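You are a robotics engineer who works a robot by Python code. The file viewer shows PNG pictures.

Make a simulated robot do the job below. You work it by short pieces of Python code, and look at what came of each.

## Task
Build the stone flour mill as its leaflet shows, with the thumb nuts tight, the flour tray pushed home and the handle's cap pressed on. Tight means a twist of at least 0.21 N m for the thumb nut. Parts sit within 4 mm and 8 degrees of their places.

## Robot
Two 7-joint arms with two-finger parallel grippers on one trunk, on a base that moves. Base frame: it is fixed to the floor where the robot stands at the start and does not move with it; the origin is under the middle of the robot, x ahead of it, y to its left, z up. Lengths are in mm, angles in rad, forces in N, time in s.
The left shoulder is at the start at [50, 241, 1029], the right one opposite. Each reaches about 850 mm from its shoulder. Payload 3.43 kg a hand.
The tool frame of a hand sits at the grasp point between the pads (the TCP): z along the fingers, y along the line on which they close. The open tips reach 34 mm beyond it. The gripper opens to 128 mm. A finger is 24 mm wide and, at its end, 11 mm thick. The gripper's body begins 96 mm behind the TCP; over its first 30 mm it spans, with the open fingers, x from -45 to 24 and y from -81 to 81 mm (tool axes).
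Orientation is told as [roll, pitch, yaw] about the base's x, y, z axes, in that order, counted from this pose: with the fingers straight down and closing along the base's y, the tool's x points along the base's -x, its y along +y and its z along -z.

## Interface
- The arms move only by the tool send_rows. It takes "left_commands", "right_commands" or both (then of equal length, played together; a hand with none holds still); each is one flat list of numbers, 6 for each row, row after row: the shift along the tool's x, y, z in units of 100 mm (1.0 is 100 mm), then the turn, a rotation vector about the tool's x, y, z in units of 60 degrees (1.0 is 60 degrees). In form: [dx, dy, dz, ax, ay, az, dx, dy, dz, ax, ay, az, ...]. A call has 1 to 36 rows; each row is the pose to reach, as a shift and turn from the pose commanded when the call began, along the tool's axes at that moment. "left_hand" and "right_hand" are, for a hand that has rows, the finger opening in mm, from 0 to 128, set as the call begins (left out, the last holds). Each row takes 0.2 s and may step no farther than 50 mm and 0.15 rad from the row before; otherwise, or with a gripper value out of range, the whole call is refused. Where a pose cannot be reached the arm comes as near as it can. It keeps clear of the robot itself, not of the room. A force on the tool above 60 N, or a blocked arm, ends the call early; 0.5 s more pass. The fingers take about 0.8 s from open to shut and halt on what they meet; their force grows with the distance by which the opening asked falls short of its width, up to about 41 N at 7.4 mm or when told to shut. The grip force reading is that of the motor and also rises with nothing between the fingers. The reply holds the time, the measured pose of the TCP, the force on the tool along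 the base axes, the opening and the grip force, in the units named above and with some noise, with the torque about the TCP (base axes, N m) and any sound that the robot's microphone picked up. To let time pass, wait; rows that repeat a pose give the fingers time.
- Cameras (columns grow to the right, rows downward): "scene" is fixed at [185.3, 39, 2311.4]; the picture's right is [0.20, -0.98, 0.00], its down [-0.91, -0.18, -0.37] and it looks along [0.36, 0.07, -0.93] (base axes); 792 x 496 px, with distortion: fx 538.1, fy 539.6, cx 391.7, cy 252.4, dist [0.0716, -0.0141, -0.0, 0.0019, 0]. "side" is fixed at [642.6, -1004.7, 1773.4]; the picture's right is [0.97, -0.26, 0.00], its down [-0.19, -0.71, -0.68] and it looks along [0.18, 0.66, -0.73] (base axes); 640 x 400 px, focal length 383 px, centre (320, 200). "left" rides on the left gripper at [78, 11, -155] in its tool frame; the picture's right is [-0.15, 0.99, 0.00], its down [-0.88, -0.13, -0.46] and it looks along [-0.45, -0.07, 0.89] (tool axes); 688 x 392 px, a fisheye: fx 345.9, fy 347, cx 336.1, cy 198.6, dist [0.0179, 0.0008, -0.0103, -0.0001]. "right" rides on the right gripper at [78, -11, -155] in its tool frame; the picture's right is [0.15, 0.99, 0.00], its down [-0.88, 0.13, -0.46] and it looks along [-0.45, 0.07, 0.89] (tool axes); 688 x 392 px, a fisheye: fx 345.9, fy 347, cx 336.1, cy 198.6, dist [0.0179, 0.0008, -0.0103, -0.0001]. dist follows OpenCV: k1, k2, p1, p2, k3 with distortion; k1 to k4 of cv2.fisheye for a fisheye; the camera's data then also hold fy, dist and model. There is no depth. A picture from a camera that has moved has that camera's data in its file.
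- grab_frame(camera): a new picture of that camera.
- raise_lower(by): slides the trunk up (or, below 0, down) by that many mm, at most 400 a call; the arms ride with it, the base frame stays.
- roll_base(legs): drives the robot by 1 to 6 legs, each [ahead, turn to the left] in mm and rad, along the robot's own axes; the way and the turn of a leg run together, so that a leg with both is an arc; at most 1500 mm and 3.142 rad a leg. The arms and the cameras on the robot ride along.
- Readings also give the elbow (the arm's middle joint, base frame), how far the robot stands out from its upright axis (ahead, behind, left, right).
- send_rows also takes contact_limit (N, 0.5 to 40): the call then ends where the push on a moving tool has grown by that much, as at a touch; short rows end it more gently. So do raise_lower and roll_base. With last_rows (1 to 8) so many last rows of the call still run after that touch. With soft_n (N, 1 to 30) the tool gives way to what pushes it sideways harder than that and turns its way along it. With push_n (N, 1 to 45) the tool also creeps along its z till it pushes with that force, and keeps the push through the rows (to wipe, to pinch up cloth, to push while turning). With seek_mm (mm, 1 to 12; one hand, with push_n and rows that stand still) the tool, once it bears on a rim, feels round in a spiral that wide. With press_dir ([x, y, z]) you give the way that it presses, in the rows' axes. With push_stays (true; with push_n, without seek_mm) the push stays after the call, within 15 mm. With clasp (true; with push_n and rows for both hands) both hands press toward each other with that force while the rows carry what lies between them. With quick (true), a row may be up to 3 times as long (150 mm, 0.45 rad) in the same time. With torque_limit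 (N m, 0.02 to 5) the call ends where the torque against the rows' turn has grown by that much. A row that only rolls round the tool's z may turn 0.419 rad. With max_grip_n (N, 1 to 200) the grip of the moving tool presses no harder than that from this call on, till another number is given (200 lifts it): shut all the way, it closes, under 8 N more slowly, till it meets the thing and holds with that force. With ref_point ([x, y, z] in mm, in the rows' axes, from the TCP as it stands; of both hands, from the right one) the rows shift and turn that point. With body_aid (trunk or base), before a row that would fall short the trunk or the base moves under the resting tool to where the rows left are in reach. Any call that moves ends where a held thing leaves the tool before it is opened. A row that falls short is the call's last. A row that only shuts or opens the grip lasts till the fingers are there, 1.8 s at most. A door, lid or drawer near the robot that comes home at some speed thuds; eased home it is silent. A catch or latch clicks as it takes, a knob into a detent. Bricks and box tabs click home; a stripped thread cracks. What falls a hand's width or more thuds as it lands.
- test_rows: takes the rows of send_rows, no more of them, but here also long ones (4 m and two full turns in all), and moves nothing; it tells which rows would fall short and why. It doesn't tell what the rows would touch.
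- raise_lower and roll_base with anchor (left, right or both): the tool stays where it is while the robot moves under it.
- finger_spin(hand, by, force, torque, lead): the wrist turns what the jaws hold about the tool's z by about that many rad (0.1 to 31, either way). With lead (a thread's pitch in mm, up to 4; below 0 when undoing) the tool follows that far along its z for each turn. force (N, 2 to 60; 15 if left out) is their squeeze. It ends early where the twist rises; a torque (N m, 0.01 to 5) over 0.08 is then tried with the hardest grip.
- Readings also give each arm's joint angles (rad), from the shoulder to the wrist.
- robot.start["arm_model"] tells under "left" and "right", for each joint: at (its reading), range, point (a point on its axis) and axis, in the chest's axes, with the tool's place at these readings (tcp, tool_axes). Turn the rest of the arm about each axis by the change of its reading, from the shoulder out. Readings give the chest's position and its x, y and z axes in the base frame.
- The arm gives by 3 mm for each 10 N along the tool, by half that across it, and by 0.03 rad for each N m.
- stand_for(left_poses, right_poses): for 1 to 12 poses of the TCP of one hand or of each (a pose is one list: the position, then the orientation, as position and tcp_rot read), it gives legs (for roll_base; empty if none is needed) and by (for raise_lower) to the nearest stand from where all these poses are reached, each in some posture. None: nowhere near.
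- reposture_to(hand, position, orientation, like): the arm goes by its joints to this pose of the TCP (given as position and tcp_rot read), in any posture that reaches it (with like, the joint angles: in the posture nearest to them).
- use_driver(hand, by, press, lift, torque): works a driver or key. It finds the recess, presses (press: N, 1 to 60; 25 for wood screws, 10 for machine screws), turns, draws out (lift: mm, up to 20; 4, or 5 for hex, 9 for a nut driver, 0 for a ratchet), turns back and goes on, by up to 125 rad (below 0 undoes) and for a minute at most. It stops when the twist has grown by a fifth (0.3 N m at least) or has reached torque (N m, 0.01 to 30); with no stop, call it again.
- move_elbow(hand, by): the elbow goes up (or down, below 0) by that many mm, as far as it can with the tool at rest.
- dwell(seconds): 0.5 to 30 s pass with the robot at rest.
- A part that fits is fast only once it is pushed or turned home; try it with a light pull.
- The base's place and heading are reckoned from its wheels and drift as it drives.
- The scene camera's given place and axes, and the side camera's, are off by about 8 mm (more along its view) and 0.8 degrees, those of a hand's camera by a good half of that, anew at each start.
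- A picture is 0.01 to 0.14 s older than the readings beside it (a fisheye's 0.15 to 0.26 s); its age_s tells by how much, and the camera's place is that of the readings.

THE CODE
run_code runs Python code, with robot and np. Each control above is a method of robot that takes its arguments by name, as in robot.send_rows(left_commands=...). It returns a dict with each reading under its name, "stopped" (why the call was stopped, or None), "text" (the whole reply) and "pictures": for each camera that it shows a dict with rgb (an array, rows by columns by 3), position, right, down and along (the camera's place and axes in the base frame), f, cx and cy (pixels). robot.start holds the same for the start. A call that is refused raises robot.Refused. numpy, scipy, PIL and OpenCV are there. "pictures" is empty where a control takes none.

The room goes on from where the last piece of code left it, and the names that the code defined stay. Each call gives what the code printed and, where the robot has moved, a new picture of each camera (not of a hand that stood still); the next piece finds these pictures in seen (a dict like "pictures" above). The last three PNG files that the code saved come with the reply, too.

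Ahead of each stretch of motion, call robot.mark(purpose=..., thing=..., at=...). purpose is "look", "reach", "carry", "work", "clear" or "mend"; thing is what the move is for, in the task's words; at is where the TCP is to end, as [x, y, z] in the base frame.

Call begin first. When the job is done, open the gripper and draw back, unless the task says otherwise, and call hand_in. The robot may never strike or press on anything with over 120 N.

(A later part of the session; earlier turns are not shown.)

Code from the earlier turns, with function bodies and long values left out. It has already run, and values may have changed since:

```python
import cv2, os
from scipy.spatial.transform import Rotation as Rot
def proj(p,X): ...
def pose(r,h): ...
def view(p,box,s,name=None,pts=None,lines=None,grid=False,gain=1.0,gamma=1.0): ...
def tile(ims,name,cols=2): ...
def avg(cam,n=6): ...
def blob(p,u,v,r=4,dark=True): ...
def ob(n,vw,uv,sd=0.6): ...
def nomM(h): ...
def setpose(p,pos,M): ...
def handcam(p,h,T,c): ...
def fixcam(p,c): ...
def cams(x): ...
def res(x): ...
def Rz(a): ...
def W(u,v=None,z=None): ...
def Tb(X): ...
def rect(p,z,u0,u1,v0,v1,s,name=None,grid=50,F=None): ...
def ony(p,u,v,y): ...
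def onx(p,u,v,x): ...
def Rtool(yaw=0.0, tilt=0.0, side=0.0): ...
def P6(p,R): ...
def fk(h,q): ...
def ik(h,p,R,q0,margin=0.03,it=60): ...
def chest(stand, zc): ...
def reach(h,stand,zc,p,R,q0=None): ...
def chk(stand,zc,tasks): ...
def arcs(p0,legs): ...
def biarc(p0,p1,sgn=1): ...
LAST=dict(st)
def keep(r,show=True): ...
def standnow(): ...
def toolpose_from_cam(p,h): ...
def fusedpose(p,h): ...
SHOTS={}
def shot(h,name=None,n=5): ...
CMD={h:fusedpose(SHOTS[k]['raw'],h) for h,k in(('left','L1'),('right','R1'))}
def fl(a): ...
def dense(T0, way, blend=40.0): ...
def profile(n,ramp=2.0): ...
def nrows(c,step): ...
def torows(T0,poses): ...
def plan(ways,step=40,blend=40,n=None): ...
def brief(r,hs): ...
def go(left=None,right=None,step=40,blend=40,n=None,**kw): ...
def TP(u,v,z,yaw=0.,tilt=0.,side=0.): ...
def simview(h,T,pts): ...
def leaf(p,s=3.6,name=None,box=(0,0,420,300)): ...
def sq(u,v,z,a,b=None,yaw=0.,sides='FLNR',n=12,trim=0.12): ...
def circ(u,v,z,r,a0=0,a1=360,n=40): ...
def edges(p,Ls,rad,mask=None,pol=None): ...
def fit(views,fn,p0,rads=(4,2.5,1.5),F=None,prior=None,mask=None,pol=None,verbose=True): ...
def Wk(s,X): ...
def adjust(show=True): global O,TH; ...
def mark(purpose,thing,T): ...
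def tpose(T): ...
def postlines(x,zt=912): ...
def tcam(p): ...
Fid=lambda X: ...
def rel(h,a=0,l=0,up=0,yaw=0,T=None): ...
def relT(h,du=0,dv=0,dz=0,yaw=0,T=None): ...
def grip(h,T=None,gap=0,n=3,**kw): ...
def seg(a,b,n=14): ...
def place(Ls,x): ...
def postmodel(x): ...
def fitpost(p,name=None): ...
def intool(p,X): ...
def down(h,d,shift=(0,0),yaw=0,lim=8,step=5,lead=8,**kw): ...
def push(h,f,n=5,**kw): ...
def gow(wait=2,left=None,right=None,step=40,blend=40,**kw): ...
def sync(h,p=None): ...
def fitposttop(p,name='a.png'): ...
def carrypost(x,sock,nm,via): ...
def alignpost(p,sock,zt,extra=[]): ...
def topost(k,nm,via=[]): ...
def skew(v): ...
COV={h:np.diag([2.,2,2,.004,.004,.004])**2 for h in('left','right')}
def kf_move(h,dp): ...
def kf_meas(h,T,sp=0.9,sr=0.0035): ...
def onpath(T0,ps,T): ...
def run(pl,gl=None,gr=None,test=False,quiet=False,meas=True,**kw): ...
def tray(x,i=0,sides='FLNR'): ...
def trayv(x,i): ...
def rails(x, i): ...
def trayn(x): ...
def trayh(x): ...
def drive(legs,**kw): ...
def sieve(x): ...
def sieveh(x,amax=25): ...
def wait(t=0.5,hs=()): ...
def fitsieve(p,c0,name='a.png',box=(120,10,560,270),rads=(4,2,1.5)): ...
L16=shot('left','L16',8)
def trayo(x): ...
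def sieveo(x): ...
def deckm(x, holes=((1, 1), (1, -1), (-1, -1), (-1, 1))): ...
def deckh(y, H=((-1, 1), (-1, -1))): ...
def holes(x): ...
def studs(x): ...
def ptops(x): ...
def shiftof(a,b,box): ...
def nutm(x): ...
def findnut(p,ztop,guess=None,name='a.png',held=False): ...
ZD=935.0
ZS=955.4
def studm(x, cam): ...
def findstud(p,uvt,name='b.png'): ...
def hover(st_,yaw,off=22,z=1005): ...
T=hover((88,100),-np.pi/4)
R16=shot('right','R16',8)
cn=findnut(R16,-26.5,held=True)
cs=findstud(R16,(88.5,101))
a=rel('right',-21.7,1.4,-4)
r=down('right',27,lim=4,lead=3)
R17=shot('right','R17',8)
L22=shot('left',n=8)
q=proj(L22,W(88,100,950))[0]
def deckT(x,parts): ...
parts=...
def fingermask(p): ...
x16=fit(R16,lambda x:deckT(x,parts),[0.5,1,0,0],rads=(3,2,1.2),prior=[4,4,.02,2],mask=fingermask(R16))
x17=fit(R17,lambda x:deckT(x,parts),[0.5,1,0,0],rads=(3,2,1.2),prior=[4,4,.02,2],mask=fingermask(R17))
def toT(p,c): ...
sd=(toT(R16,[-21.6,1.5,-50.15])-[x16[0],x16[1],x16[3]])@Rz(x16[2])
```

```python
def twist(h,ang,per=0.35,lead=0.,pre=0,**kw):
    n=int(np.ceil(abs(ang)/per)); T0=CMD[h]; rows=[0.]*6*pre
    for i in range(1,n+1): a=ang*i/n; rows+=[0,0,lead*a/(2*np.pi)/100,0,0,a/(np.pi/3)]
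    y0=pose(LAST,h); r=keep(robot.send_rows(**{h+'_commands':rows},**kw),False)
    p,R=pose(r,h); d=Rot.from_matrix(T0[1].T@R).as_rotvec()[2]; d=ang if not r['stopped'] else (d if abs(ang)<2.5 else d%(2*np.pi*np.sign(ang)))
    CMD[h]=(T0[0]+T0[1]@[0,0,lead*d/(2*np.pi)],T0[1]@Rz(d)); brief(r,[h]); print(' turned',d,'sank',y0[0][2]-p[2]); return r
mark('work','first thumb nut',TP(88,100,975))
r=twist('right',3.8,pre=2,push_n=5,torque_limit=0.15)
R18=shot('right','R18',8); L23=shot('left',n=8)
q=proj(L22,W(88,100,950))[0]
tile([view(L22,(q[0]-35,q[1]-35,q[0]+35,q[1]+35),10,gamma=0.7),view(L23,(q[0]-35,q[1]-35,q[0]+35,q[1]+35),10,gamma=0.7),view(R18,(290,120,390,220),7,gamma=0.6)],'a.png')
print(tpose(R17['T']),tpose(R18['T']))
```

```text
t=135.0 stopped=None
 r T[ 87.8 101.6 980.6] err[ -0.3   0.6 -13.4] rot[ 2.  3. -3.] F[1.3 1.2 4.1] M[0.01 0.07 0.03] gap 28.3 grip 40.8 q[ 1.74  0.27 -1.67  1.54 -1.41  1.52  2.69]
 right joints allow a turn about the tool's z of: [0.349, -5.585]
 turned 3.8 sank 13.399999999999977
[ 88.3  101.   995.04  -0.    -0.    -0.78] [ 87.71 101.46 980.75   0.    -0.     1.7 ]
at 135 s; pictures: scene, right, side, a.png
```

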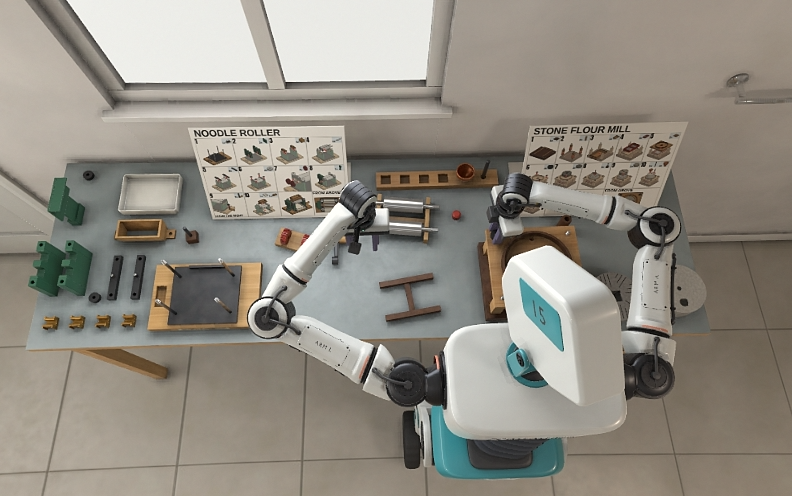

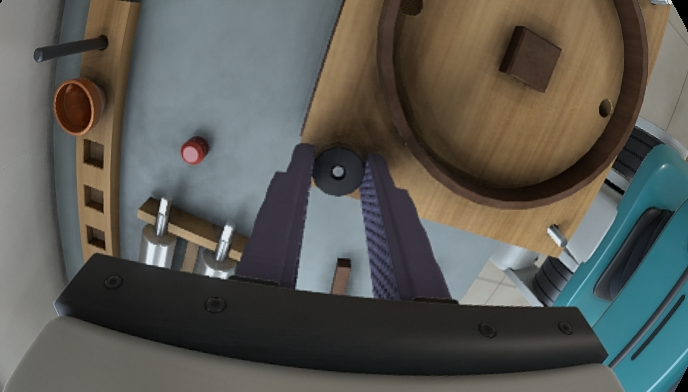

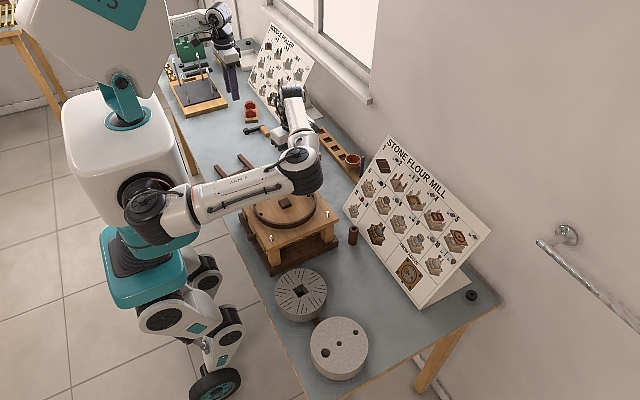

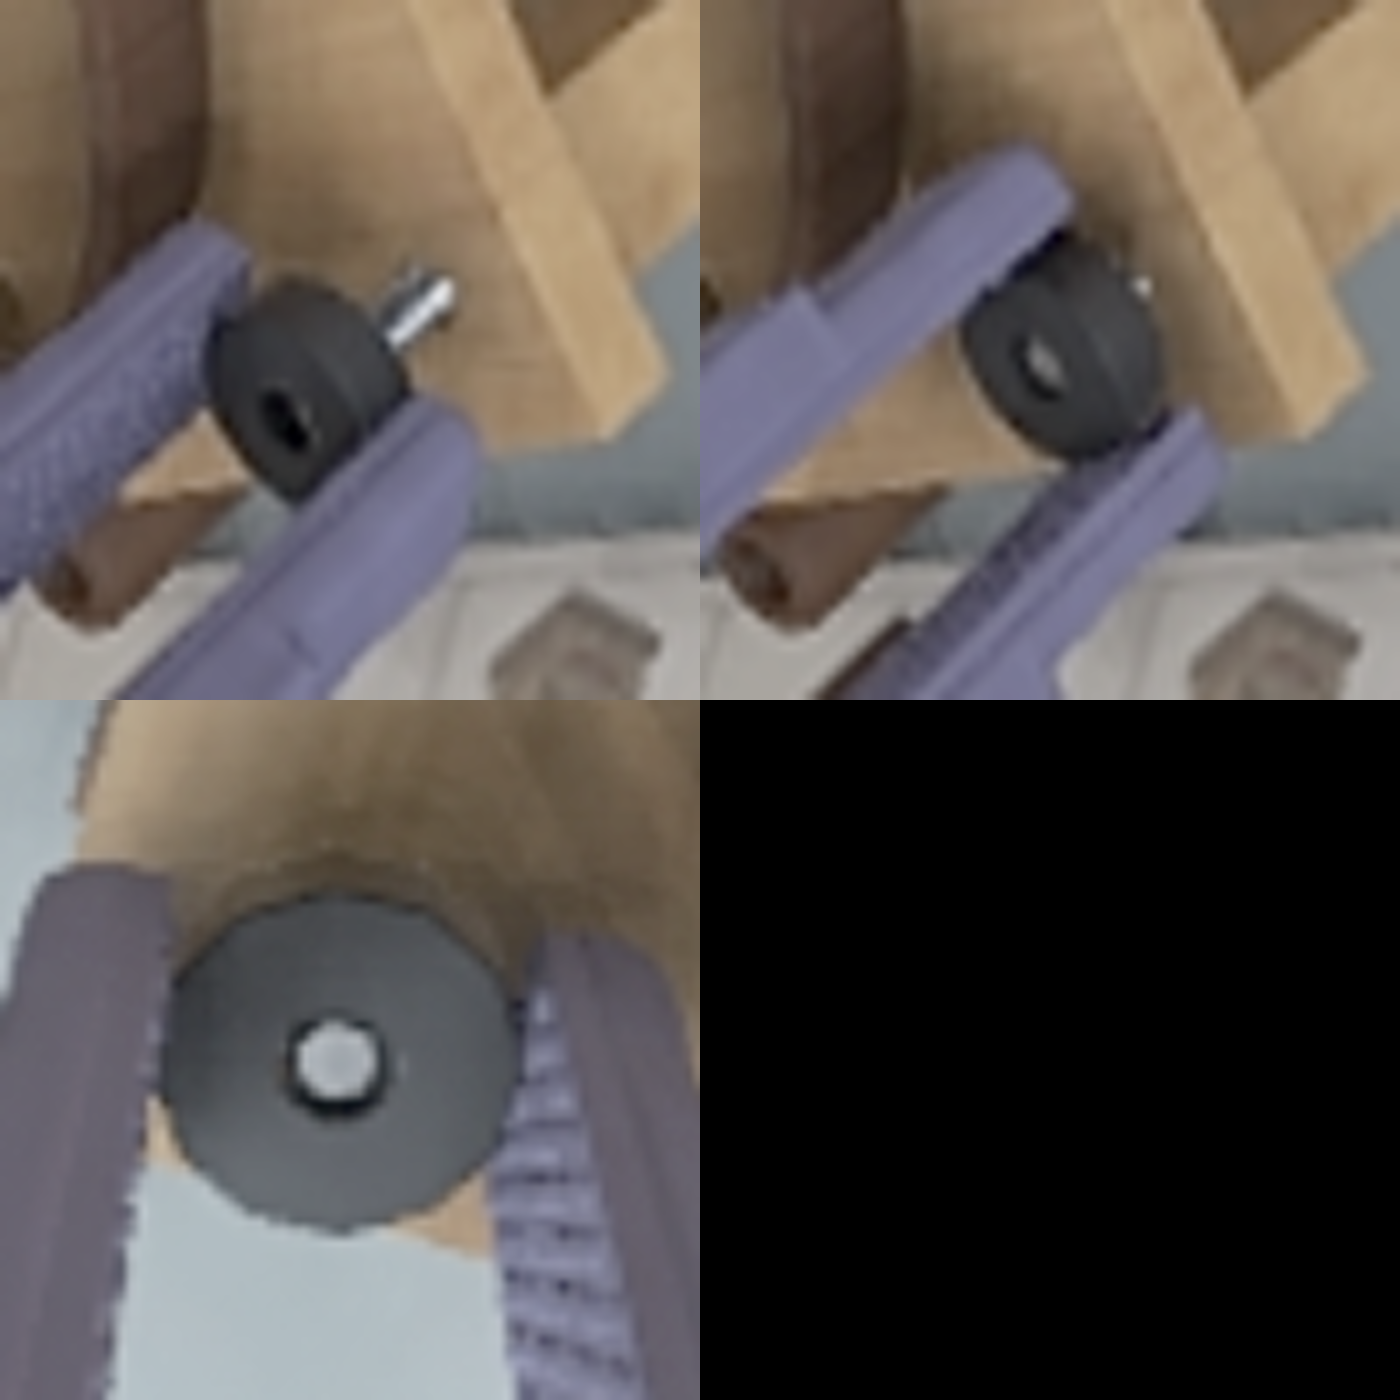

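```python
CMD['right']=(R18['T'][0]-[0,0,2.2],CMD['right'][1]); COV['right'][2,2]+=1
def rollrows(h,ang,dz=0,gap=None,pre=1,per=0.4):
    n=int(np.ceil(abs(ang)/per))+1; T0=CMD[h]; f=np.concatenate([np.zeros(pre),np.linspace(0,1,n+1)[1:]])
    ps=[(T0[0]+[0,0,dz],T0[1]@Rz(ang*a)) for a in f]; rows=[]
    for a in f: rows+=[0,0,-dz/100,0,0,ang*a/(np.pi/3)]
    kw={h+'_commands':rows}
    if gap is not None: kw[h+'_hand']=gap
    r=keep(robot.send_rows(**kw),False); CMD[h]=ps[-1]; brief(r,[h]); kf_meas(h,pose(r,h)); return r
def spin(h,by,lead,torque=0.3,force=15):
    r=keep(robot.finger_spin(hand=h,by=by,force=force,torque=torque,lead=lead),False)
    CMD[h]=pose(r,h); COV[h]=np.diag([.9,.9,.9,.003,.003,.003])**2; brief(r,[h]); return r
r=rollrows('right',-2.7,dz=2.2,gap=37,pre=2)
r=spin('right',12.6,1.25)
R19=shot('right','R19',8); L24=shot('left',n=8)
tile([view(L23,(q[0]-35,q[1]-35,q[0]+35,q[1]+35),10,gamma=0.7),view(L24,(q[0]-35,q[1]-35,q[0]+35,q[1]+35),10,gamma=0.7),view(R18,(290,120,390,220),7,gamma=0.6),view(R19,(290,120,390,220),7,gamma=0.6)],'a.png')
print(tpose(R19['T']))
```

```text
t=137.4 stopped=None
 r T[ 86.4 101.8 981.4] err[-1.3  0.4  0.7] rot[-0.  0.  5.] F[-0.5 -0.4  0.8] M[ 0.02  0.   -0.02] gap 37.5 grip 0.0 q[ 1.66  0.28 -1.56  1.54 -1.49  1.61 -0.  ]
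 right joints allow a turn about the tool's z of: [2.967, -2.967]
t=188.8 stopped=None
 r T[ 87.1 101.5 978.9] err[0. 0. 0.] rot[0. 0. 0.] F[-0.4  0.2  0.3] M[ 0.01 -0.01  0.01] gap 45.1 grip 0.0 q[ 1.58  0.27 -1.48  1.52 -1.55  1.68  0.04]
 fingers rolled: 12.601 | strokes: 6
[ 87.13 100.84 979.12  -0.01  -0.01  -1.93]
at 189 s; pictures: scene, right, side, a.png
```

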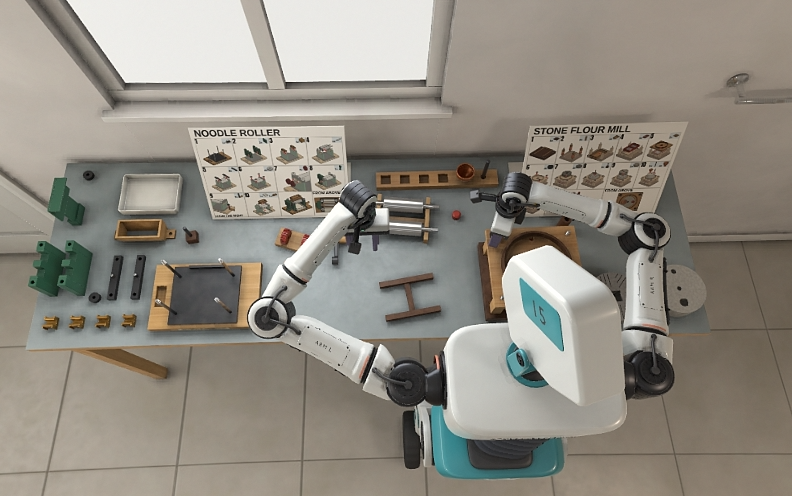

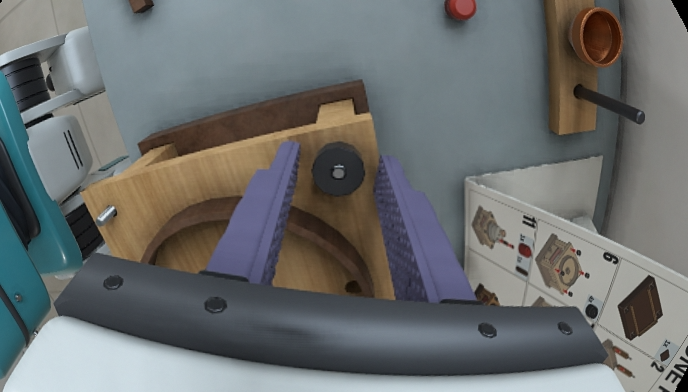

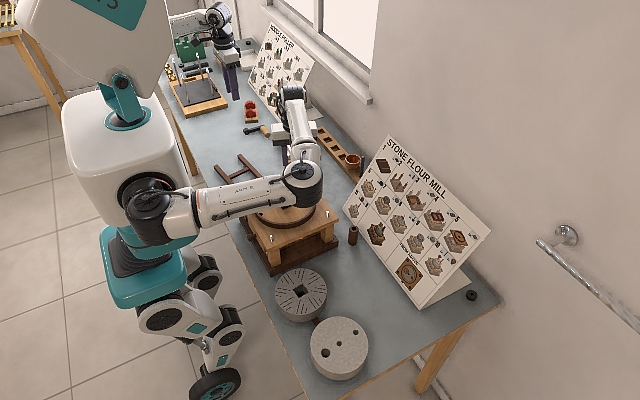

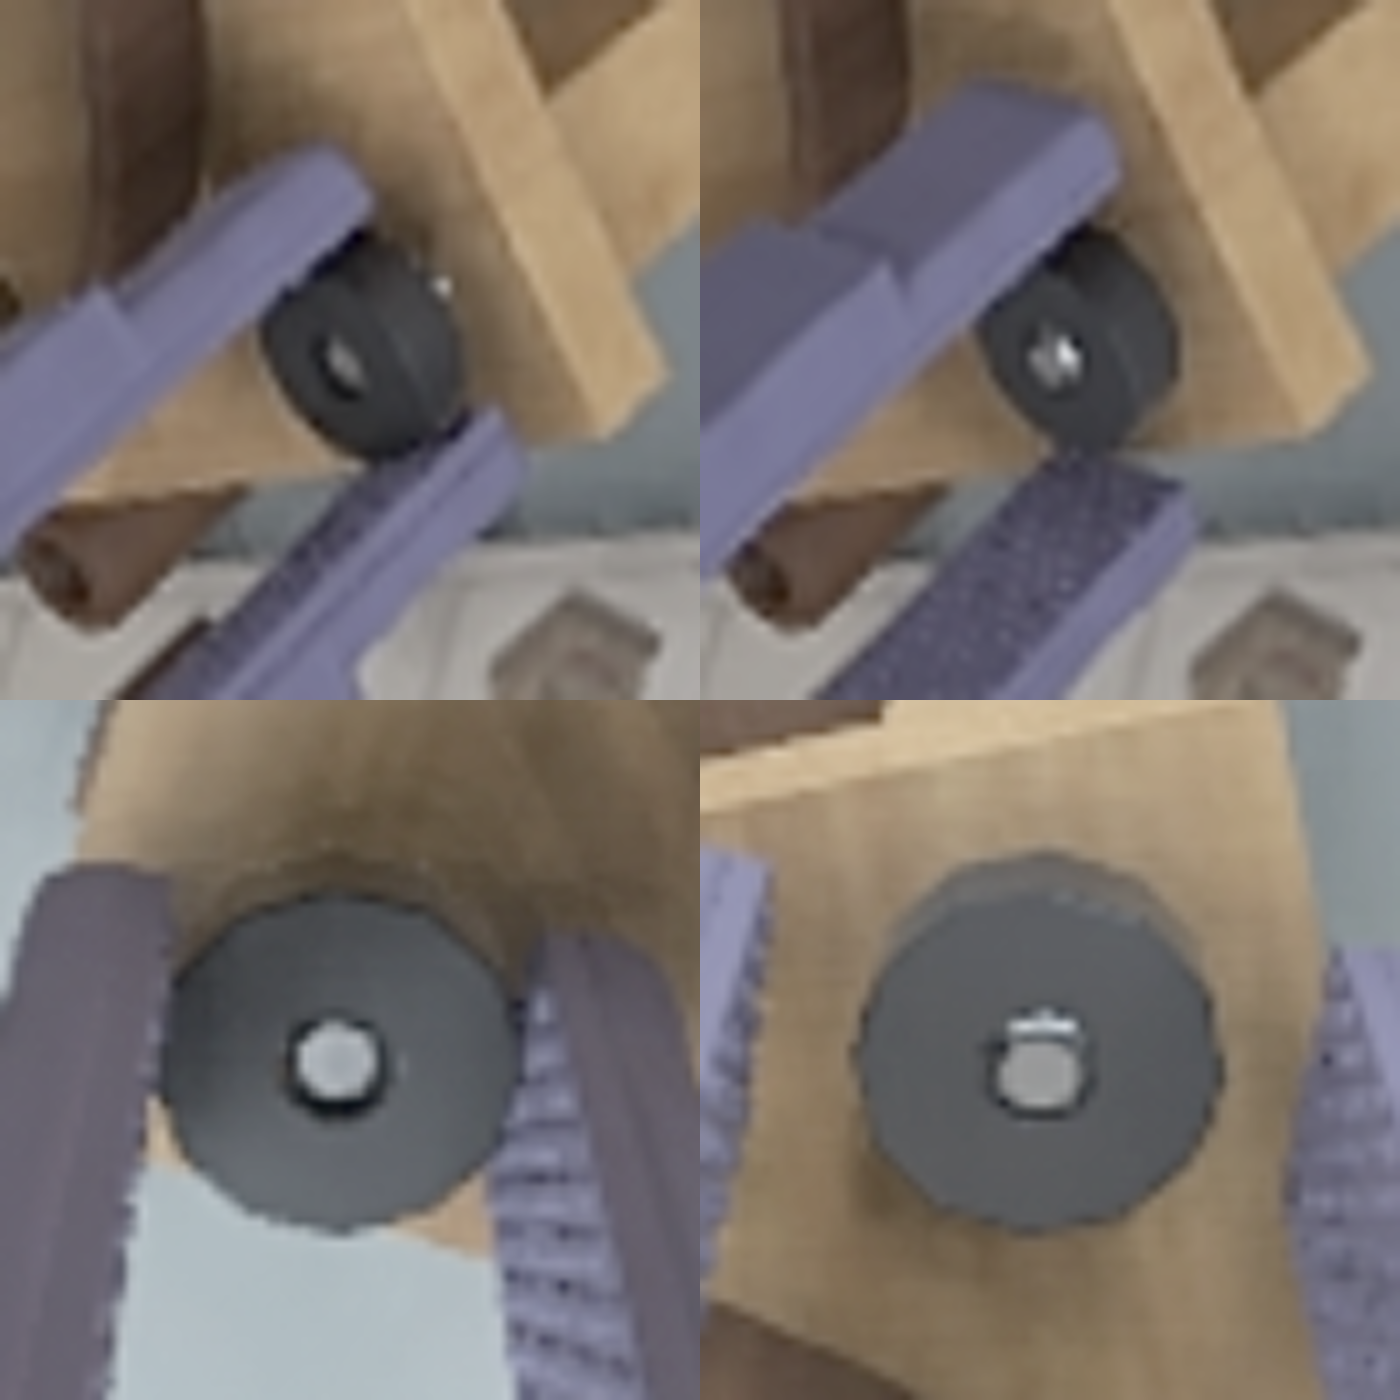

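```python
import time
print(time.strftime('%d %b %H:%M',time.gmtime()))
def q7(h): return LAST[h+'_joint angles'][6]
def room(h):  # how far the wrist may still turn clockwise / back
    q=q7(h)*(1 if h=='right' else -1); return 2.85-q,q+2.85
def stroke(h,lead=1.25,gripn=12,lim=0.1,maxang=5.7):
    cw,back=room(h); need=min(maxang-cw,back)
    if need>0.3: rollrows(h,-need,gap=37,pre=1 if LAST[h+'_finger_gap']>33 else 2)
    r=keep(robot.send_rows(**{h+'_commands':[0.]*6,h+'_hand':0},max_grip_n=gripn),False)
    return twist(h,min(room(h)[0],maxang),per=0.38,lead=lead,torque_limit=lim)
kf_meas('right',R19['T'],0.7)
cn=findnut(R19,-27,held=True); print(cn)
for i in range(2):
    r=stroke('right')
    if r['stopped']: break
R20=shot('right','R20',8); L25=shot('left',n=8)
tile([view(L24,(q[0]-35,q[1]-35,q[0]+35,q[1]+35),10,gamma=0.7),view(L25,(q[0]-35,q[1]-35,q[0]+35,q[1]+35),10,gamma=0.7),view(R19,(290,120,390,220),7,gamma=0.6),view(R20,(290,120,390,220),7,gamma=0.6)],'a.png')
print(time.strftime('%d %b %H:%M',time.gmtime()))
```

```text
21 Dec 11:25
fit [-0.438, -5.136, 4.67] med 0.18 px, used 2/30
fit [-3.058, -0.65, 16.823] med 0.31 px, used 21/60
[ -3.06  -0.65 -27.  ]
t=191.7 stopped=None
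 r T[ 87.9 101.6 979.1] err[0.8 0.6 0.1] rot[ 5. -3.  4.] F[ 0.1 -1.2  0.5] M[0.01 0.01 0.  ] gap 37.2 grip 0.0 q[ 1.57  0.27 -1.46  1.52 -1.56  1.69 -2.85]
 right joints allow a turn about the tool's z of: [5.76, 0.0]
t=196.3 stopped=None
 r T[ 85.8  99.4 978. ] err[-1.5 -1.8  0.1] rot[ 2. -1.  0.] F[0.4 0.8 1.4] M[ 0.06  0.08 -0.01] gap 28.9 grip 8.6 q[ 1.59  0.27 -1.49  1.52 -1.55  1.67  2.85]
 right joints allow a turn about the tool's z of: [0.175, -5.76]
 turned 5.7 sank 1.1000000000000227
t=201.2 stopped=None
 r T[ 87.1 101.7 978. ] err[-0.2  0.4  0.1] rot[-3. -1.  1.] F[-0.9 -0.3  0.5] M[ 0.    0.01 -0.03] gap 37.0 grip 0.0 q[ 1.57  0.26 -1.46  1.52 -1.57  1.7  -2.85]
 right joints allow a turn about the tool's z of: [5.76, 0.0]
t=205.8 stopped=stopped in row 15 (right hand): the torque grew by the amount asked; the commanded pose is now the measured one
 r T[ 88.8 100.9 977.6] err[ 1.5 -0.4  0.7] rot[ 2. -2. -0.] F[ 2.3 -0.9  0.5] M[-0.04 -0.06 -0.12] gap 28.8 grip 9.7 q[ 1.57  0.27 -1.48  1.52 -1.57  1.68  2.37]
 right joints allow a turn about the tool's z of: [0.524, -5.236] | stopped in row 15 (right hand): the torque grew by the amount asked; the commanded pose is now the measured one
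 turned 5.21668766617279 sank 0.5
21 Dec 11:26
at 206 s; pictures: scene, right, side, a.png
```

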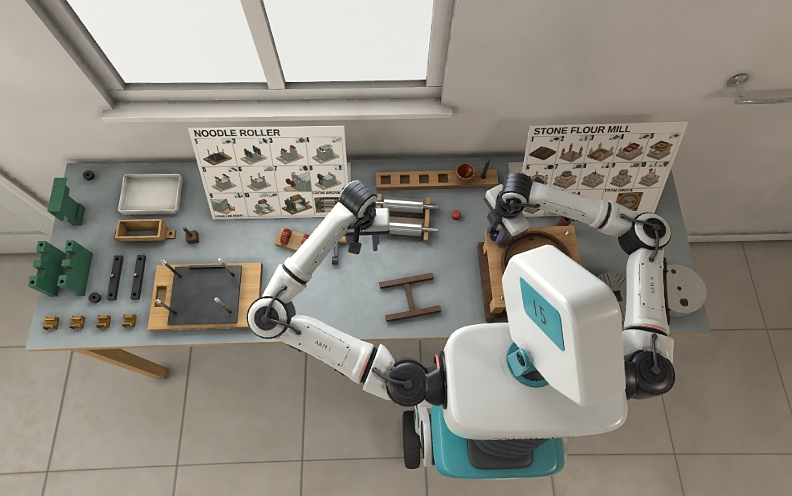

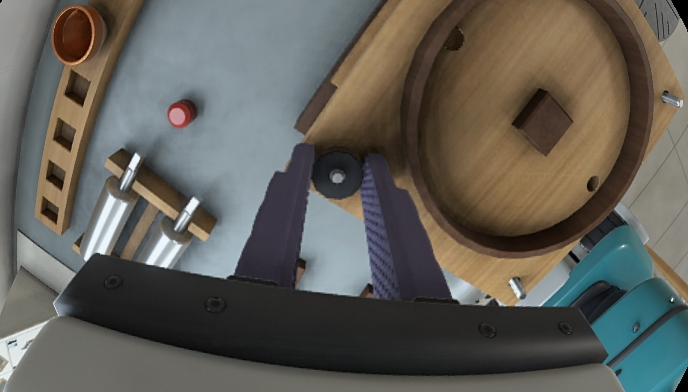

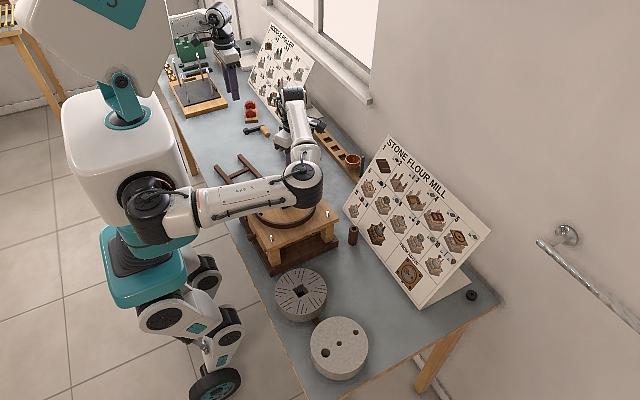

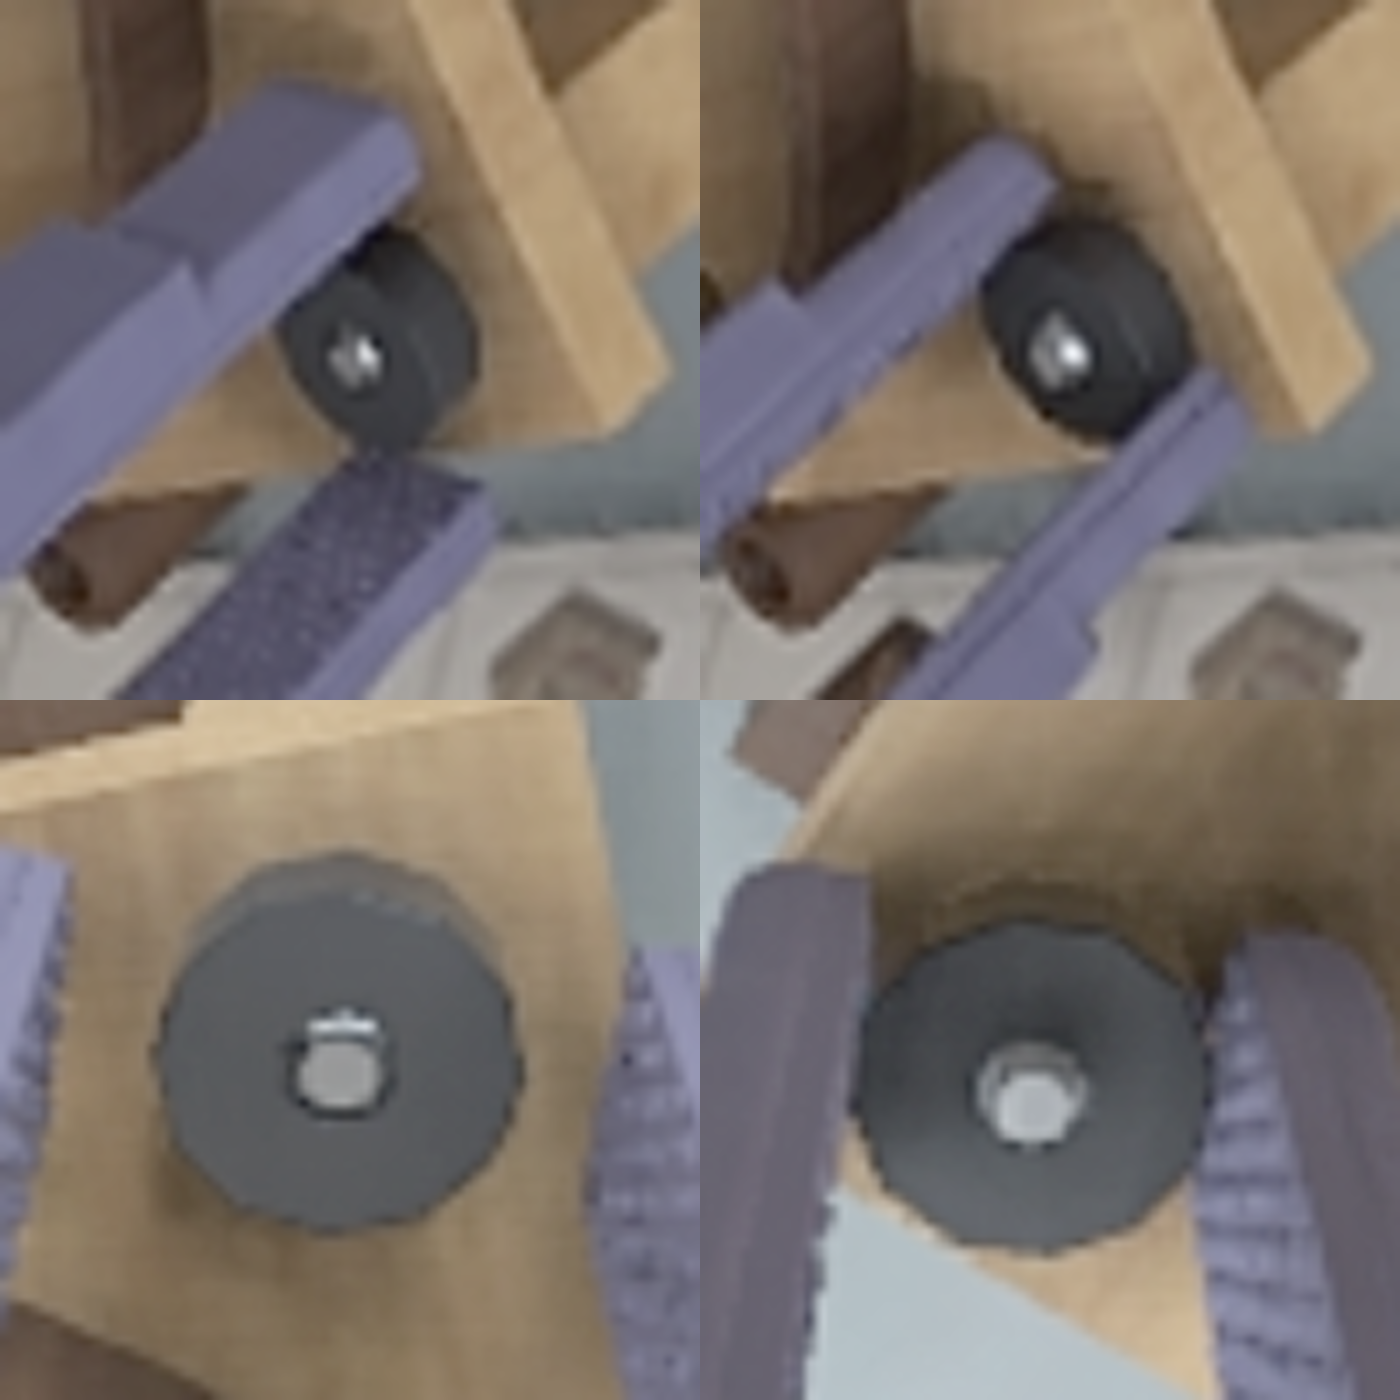

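```python
def nutcentre(p,z,name=None):
    q=tcam(p); best=None
    for a0,l0 in((0,0),(2,0),(-2,0)):
        y=fit(q,lambda y:circ(y[0],y[1],z,y[2],-50,50,24)+circ(y[0],y[1],z,y[2],135,225,24),[a0,l0,14.4],F=Fid,rads=(2.5,1.5),prior=[3,3,0.2],verbose=False)
        e=edges(q,[Fid(l) for l in circ(y[0],y[1],z,y[2],-50,50,24)+circ(y[0],y[1],z,y[2],135,225,24)],1.2); sc=e[2].sum()-10*abs(y[2]-14.4)
        if best is None or sc>best[0]: best=(sc,y)
    y=best[1]
    if name: view(q,(290,120,390,220),7,name,gamma=0.6,lines=[Fid(l) for l in circ(y[0],y[1],z,y[2])])
    return y
y=nutcentre(R20,-27.3,'b.png'); print(y)
CMD['right']=R20['T']; COV['right']=np.diag([.7,.7,.7,.003,.003,.003])**2
def rollto(h,ang,shift=(0,0,0),gap=37,pre=2,per=0.4,**kw):
    n=int(np.ceil(abs(ang)/per))+1; T0=CMD[h]; f=np.concatenate([np.zeros(pre),np.linspace(0,1,n+1)[1:]]); s=Fid(shift); rows=[]
    for a in f: rows+=fl(s*min(1,2*a)/100)+[0,0,ang*a/(np.pi/3)]
    r=keep(robot.send_rows(**{h+'_commands':rows,h+'_hand':gap},**kw),False); CMD[h]=(T0[0]+T0[1]@s,T0[1]@Rz(ang)); brief(r,[h]); kf_meas(h,pose(r,h)); return r
rollto('right',-2.3,(y[0]*0.8,y[1]*0.8,-1),max_grip_n=200)
r=spin('right',3.0,1.25,torque=0.3); print(r['text'])
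```

```text
[ 2.87  0.18 14.3 ]
t=208.5 stopped=None
 r T[ 86.2 103.1 975.5] err[-0.7  0.4 -0.7] rot[ 6. -2. 11.] F[-0.  -1.3 -0.4] M[ 0.03  0.02 -0.02] gap 36.9 grip 0.1 q[ 1.57  0.27 -1.47  1.53 -1.57  1.68  0.07]
 right joints allow a turn about the tool's z of: [2.967, -2.967]
t=221.8 stopped=the twist at the wrist rose to the torque asked for
 r T[ 88.4 101.2 976.5] err[0. 0. 0.] rot[0. 0. 0.] F[ 0.   0.5 -0.4] M[-0.02 -0.03  0.01] gap 45.8 grip 0.0 q[ 1.57  0.27 -1.47  1.53 -1.58  1.67  0.49]
 fingers rolled: 0.297 | strokes: 2 | stopped: the twist at the wrist rose to the torque asked for
time: 221.8
left_position: [657.3, 206.2, 1079.2]
left_tcp_rot: [0.001, 0.001, 0.259]
left_contact_force: [0.3, 0.4, 0.6]
left_mean force: [-0.06, 0.0, -0.1]
left_torque: [0.0, 0.01, 0.0]
left_finger_gap: 45.8
left_grip_force: 0.0
left_joint angles: [1.829, 1.159, -1.443, 1.902, -1.347, 1.878, -2.351]
left_elbow: [400.5, 332.4, 1218.5]
right_position: [804.8, -125.1, 976.5]
right_tcp_rot: [-0.002, -0.003, -2.129]
right_contact_force: [-0.1, 0.5, -0.4]
right_mean force: [0.07, 0.04, 0.12]
right_torque: [-0.01, -0.03, 0.01]
right_finger_gap: 45.8
right_grip_force: 0.0
right_joint angles: [1.566, 0.271, -1.468, 1.531, -1.576, 1.674, 0.494]
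right_elbow: [770.3, -419.8, 1179.4]
trunk travel left (down, up): [-353.0, 48.0]
robot x, y, heading: [349.1, -213.4, 0.248]
stands out: [534.0, 280.0, 582.0, 364.0]
chest position: [347.5, -213.2, 1181.6]
chest axes: [[0.9688, 0.2479, 0.0], [-0.2479, 0.9688, 0.0], [0.0, 0.0, 1.0]]
fingers rolled: 0.297
strokes: 2
stopped: the twist at the wrist rose to the torque asked for
at 222 s; pictures: scene, right, side, b.png
```

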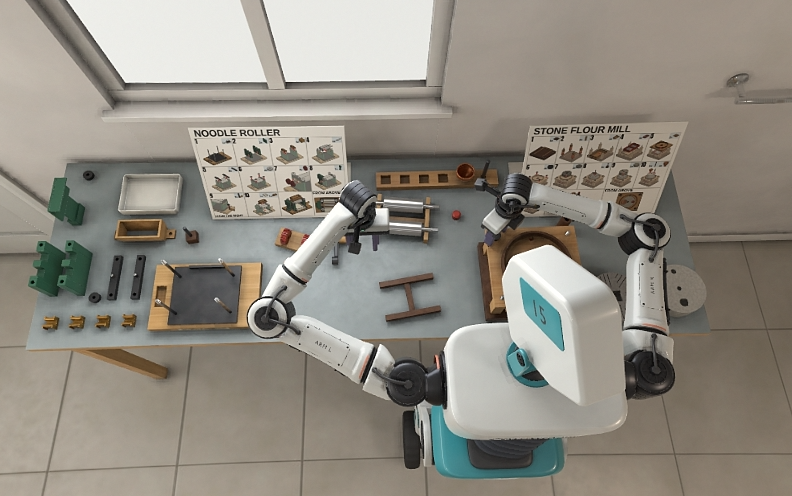

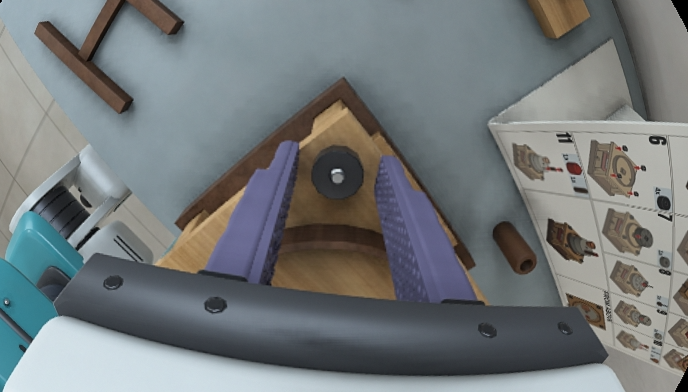

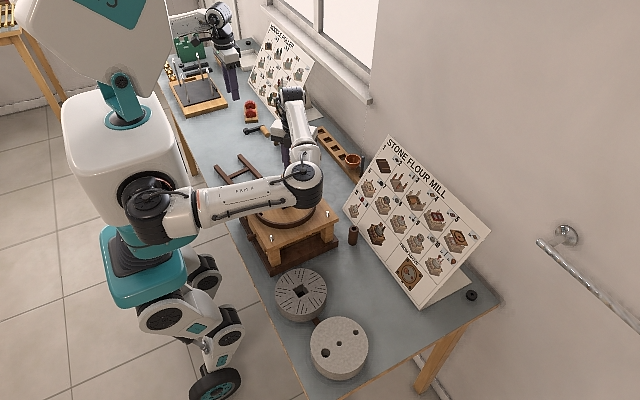

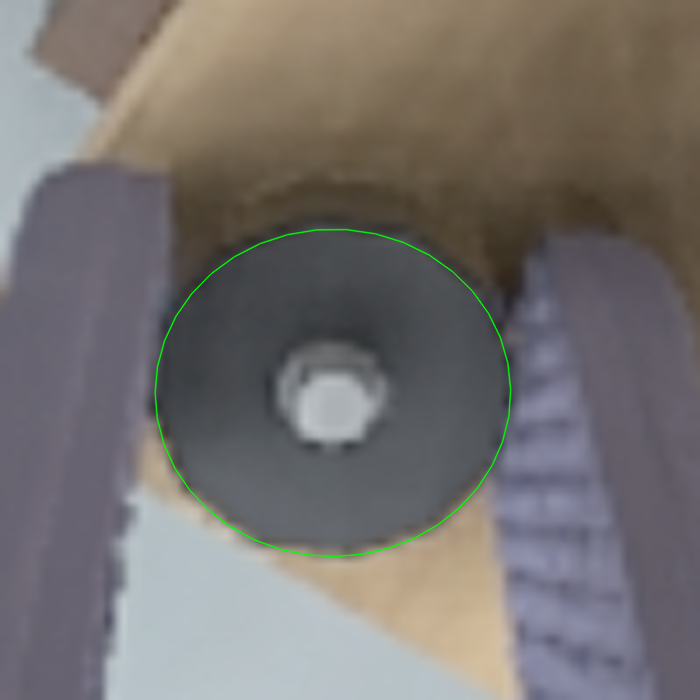

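```python
s=shot('scene','s_a'); d=shot('side','d_a')
view(s,(0,0,792,496),2,'a.png'); view(d,(0,0,640,400),2,'b.png')
print(standnow(), LAST['chest position'], tpose(CMD['left']), tpose(CMD['right']))
print(LAST['text'])
```

```text
[-374.83  131.62   -0.01] [347.5, -213.2, 1181.6] [  29.99  460.04 1079.2    -0.      0.      0.  ] [ 88.35 101.23 976.5   -0.    -0.    -2.39]
time: 221.8
left_position: [657.3, 206.2, 1079.2]
left_tcp_rot: [0.001, 0.001, 0.259]
left_contact_force: [0.3, 0.4, 0.6]
left_mean force: [-0.06, 0.0, -0.1]
left_torque: [0.0, 0.01, 0.0]
left_finger_gap: 45.8
left_grip_force: 0.0
left_joint angles: [1.829, 1.159, -1.443, 1.902, -1.347, 1.878, -2.351]
left_elbow: [400.5, 332.4, 1218.5]
right_position: [804.8, -125.1, 976.5]
right_tcp_rot: [-0.002, -0.003, -2.129]
right_contact_force: [-0.1, 0.5, -0.4]
right_mean force: [0.07, 0.04, 0.12]
right_torque: [-0.01, -0.03, 0.01]
right_finger_gap: 45.8
right_grip_force: 0.0
right_joint angles: [1.566, 0.271, -1.468, 1.531, -1.576, 1.674, 0.494]
right_elbow: [770.3, -419.8, 1179.4]
trunk travel left (down, up): [-353.0, 48.0]
robot x, y, heading: [349.1, -213.4, 0.248]
stands out: [534.0, 280.0, 582.0, 364.0]
chest position: [347.5, -213.2, 1181.6]
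chest axes: [[0.9688, 0.2479, 0.0], [-0.2479, 0.9688, 0.0], [0.0, 0.0, 1.0]]
fingers rolled: 0.297
strokes: 2
stopped: the twist at the wrist rose to the torque asked for
at 222 s; pictures: a.png, b.png
```

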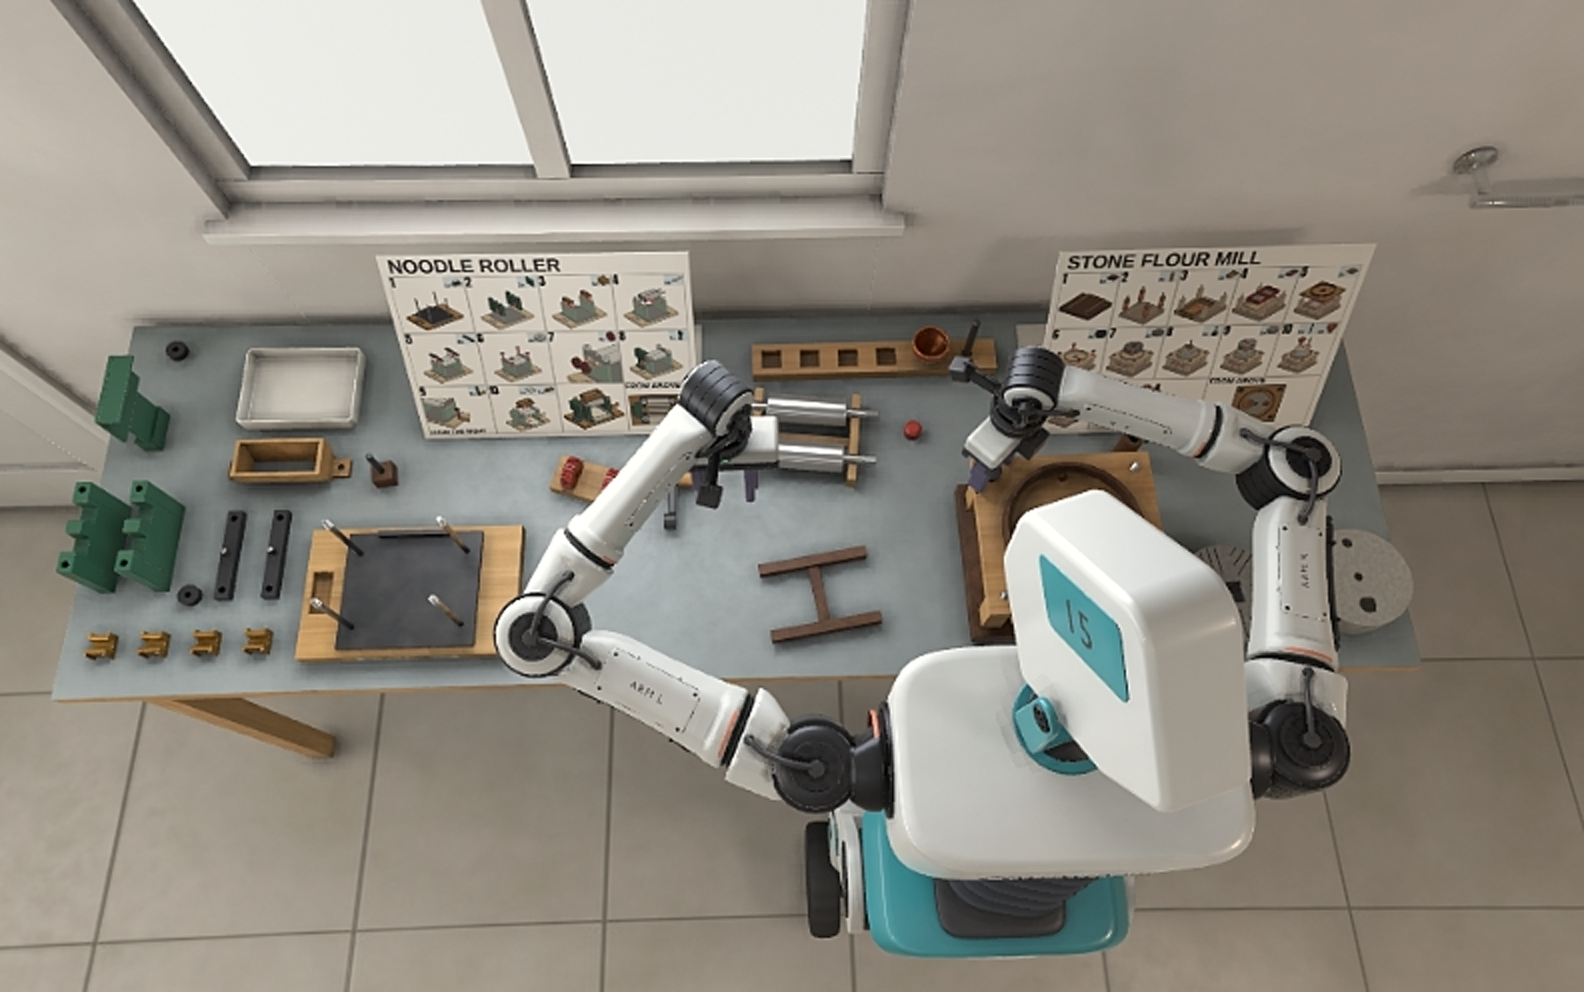

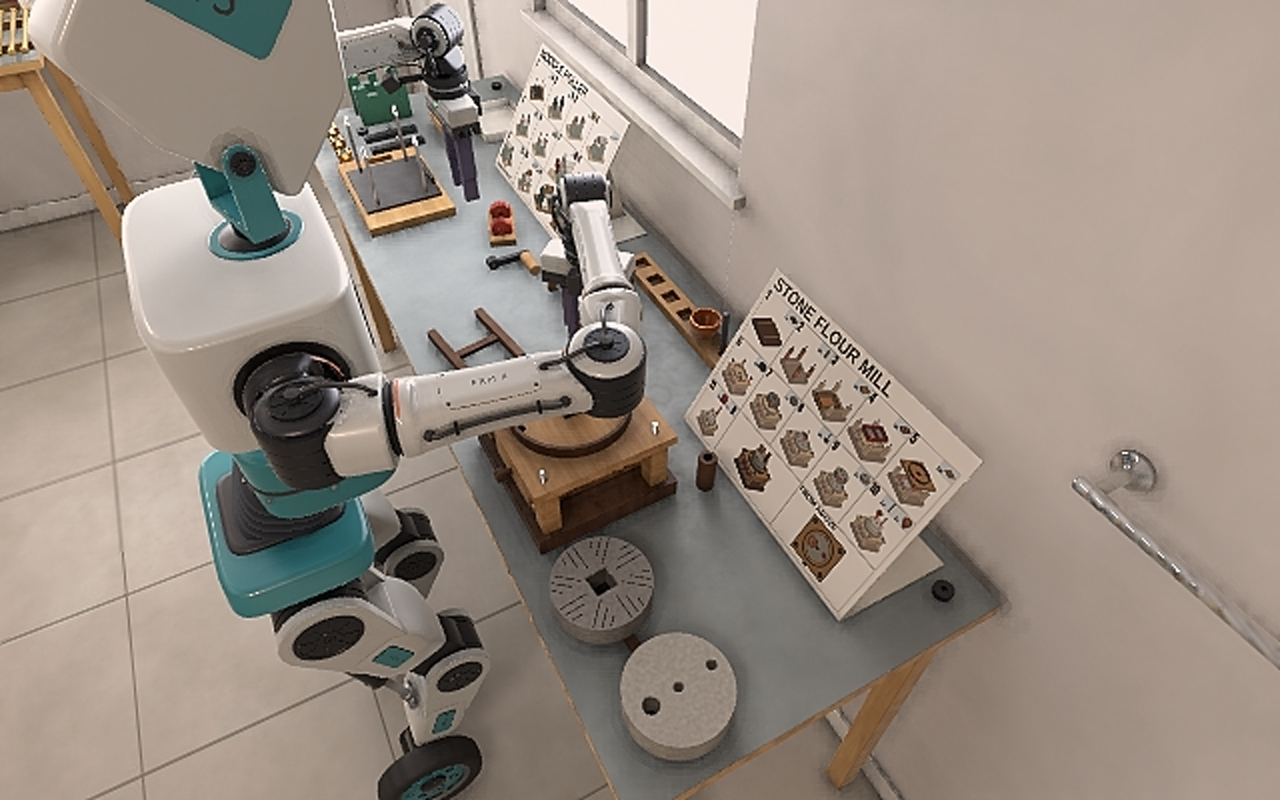

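```python
view(s,(380,380,600,496),6,'a.png',gamma=0.7)
view(s,(10,140,200,400),5,'b.png',gamma=0.7)
view(d,(90,220,520,400),3.5,'c.png',gamma=0.7)
```

```text
at 222 s; pictures: a.png, b.png, c.png
```

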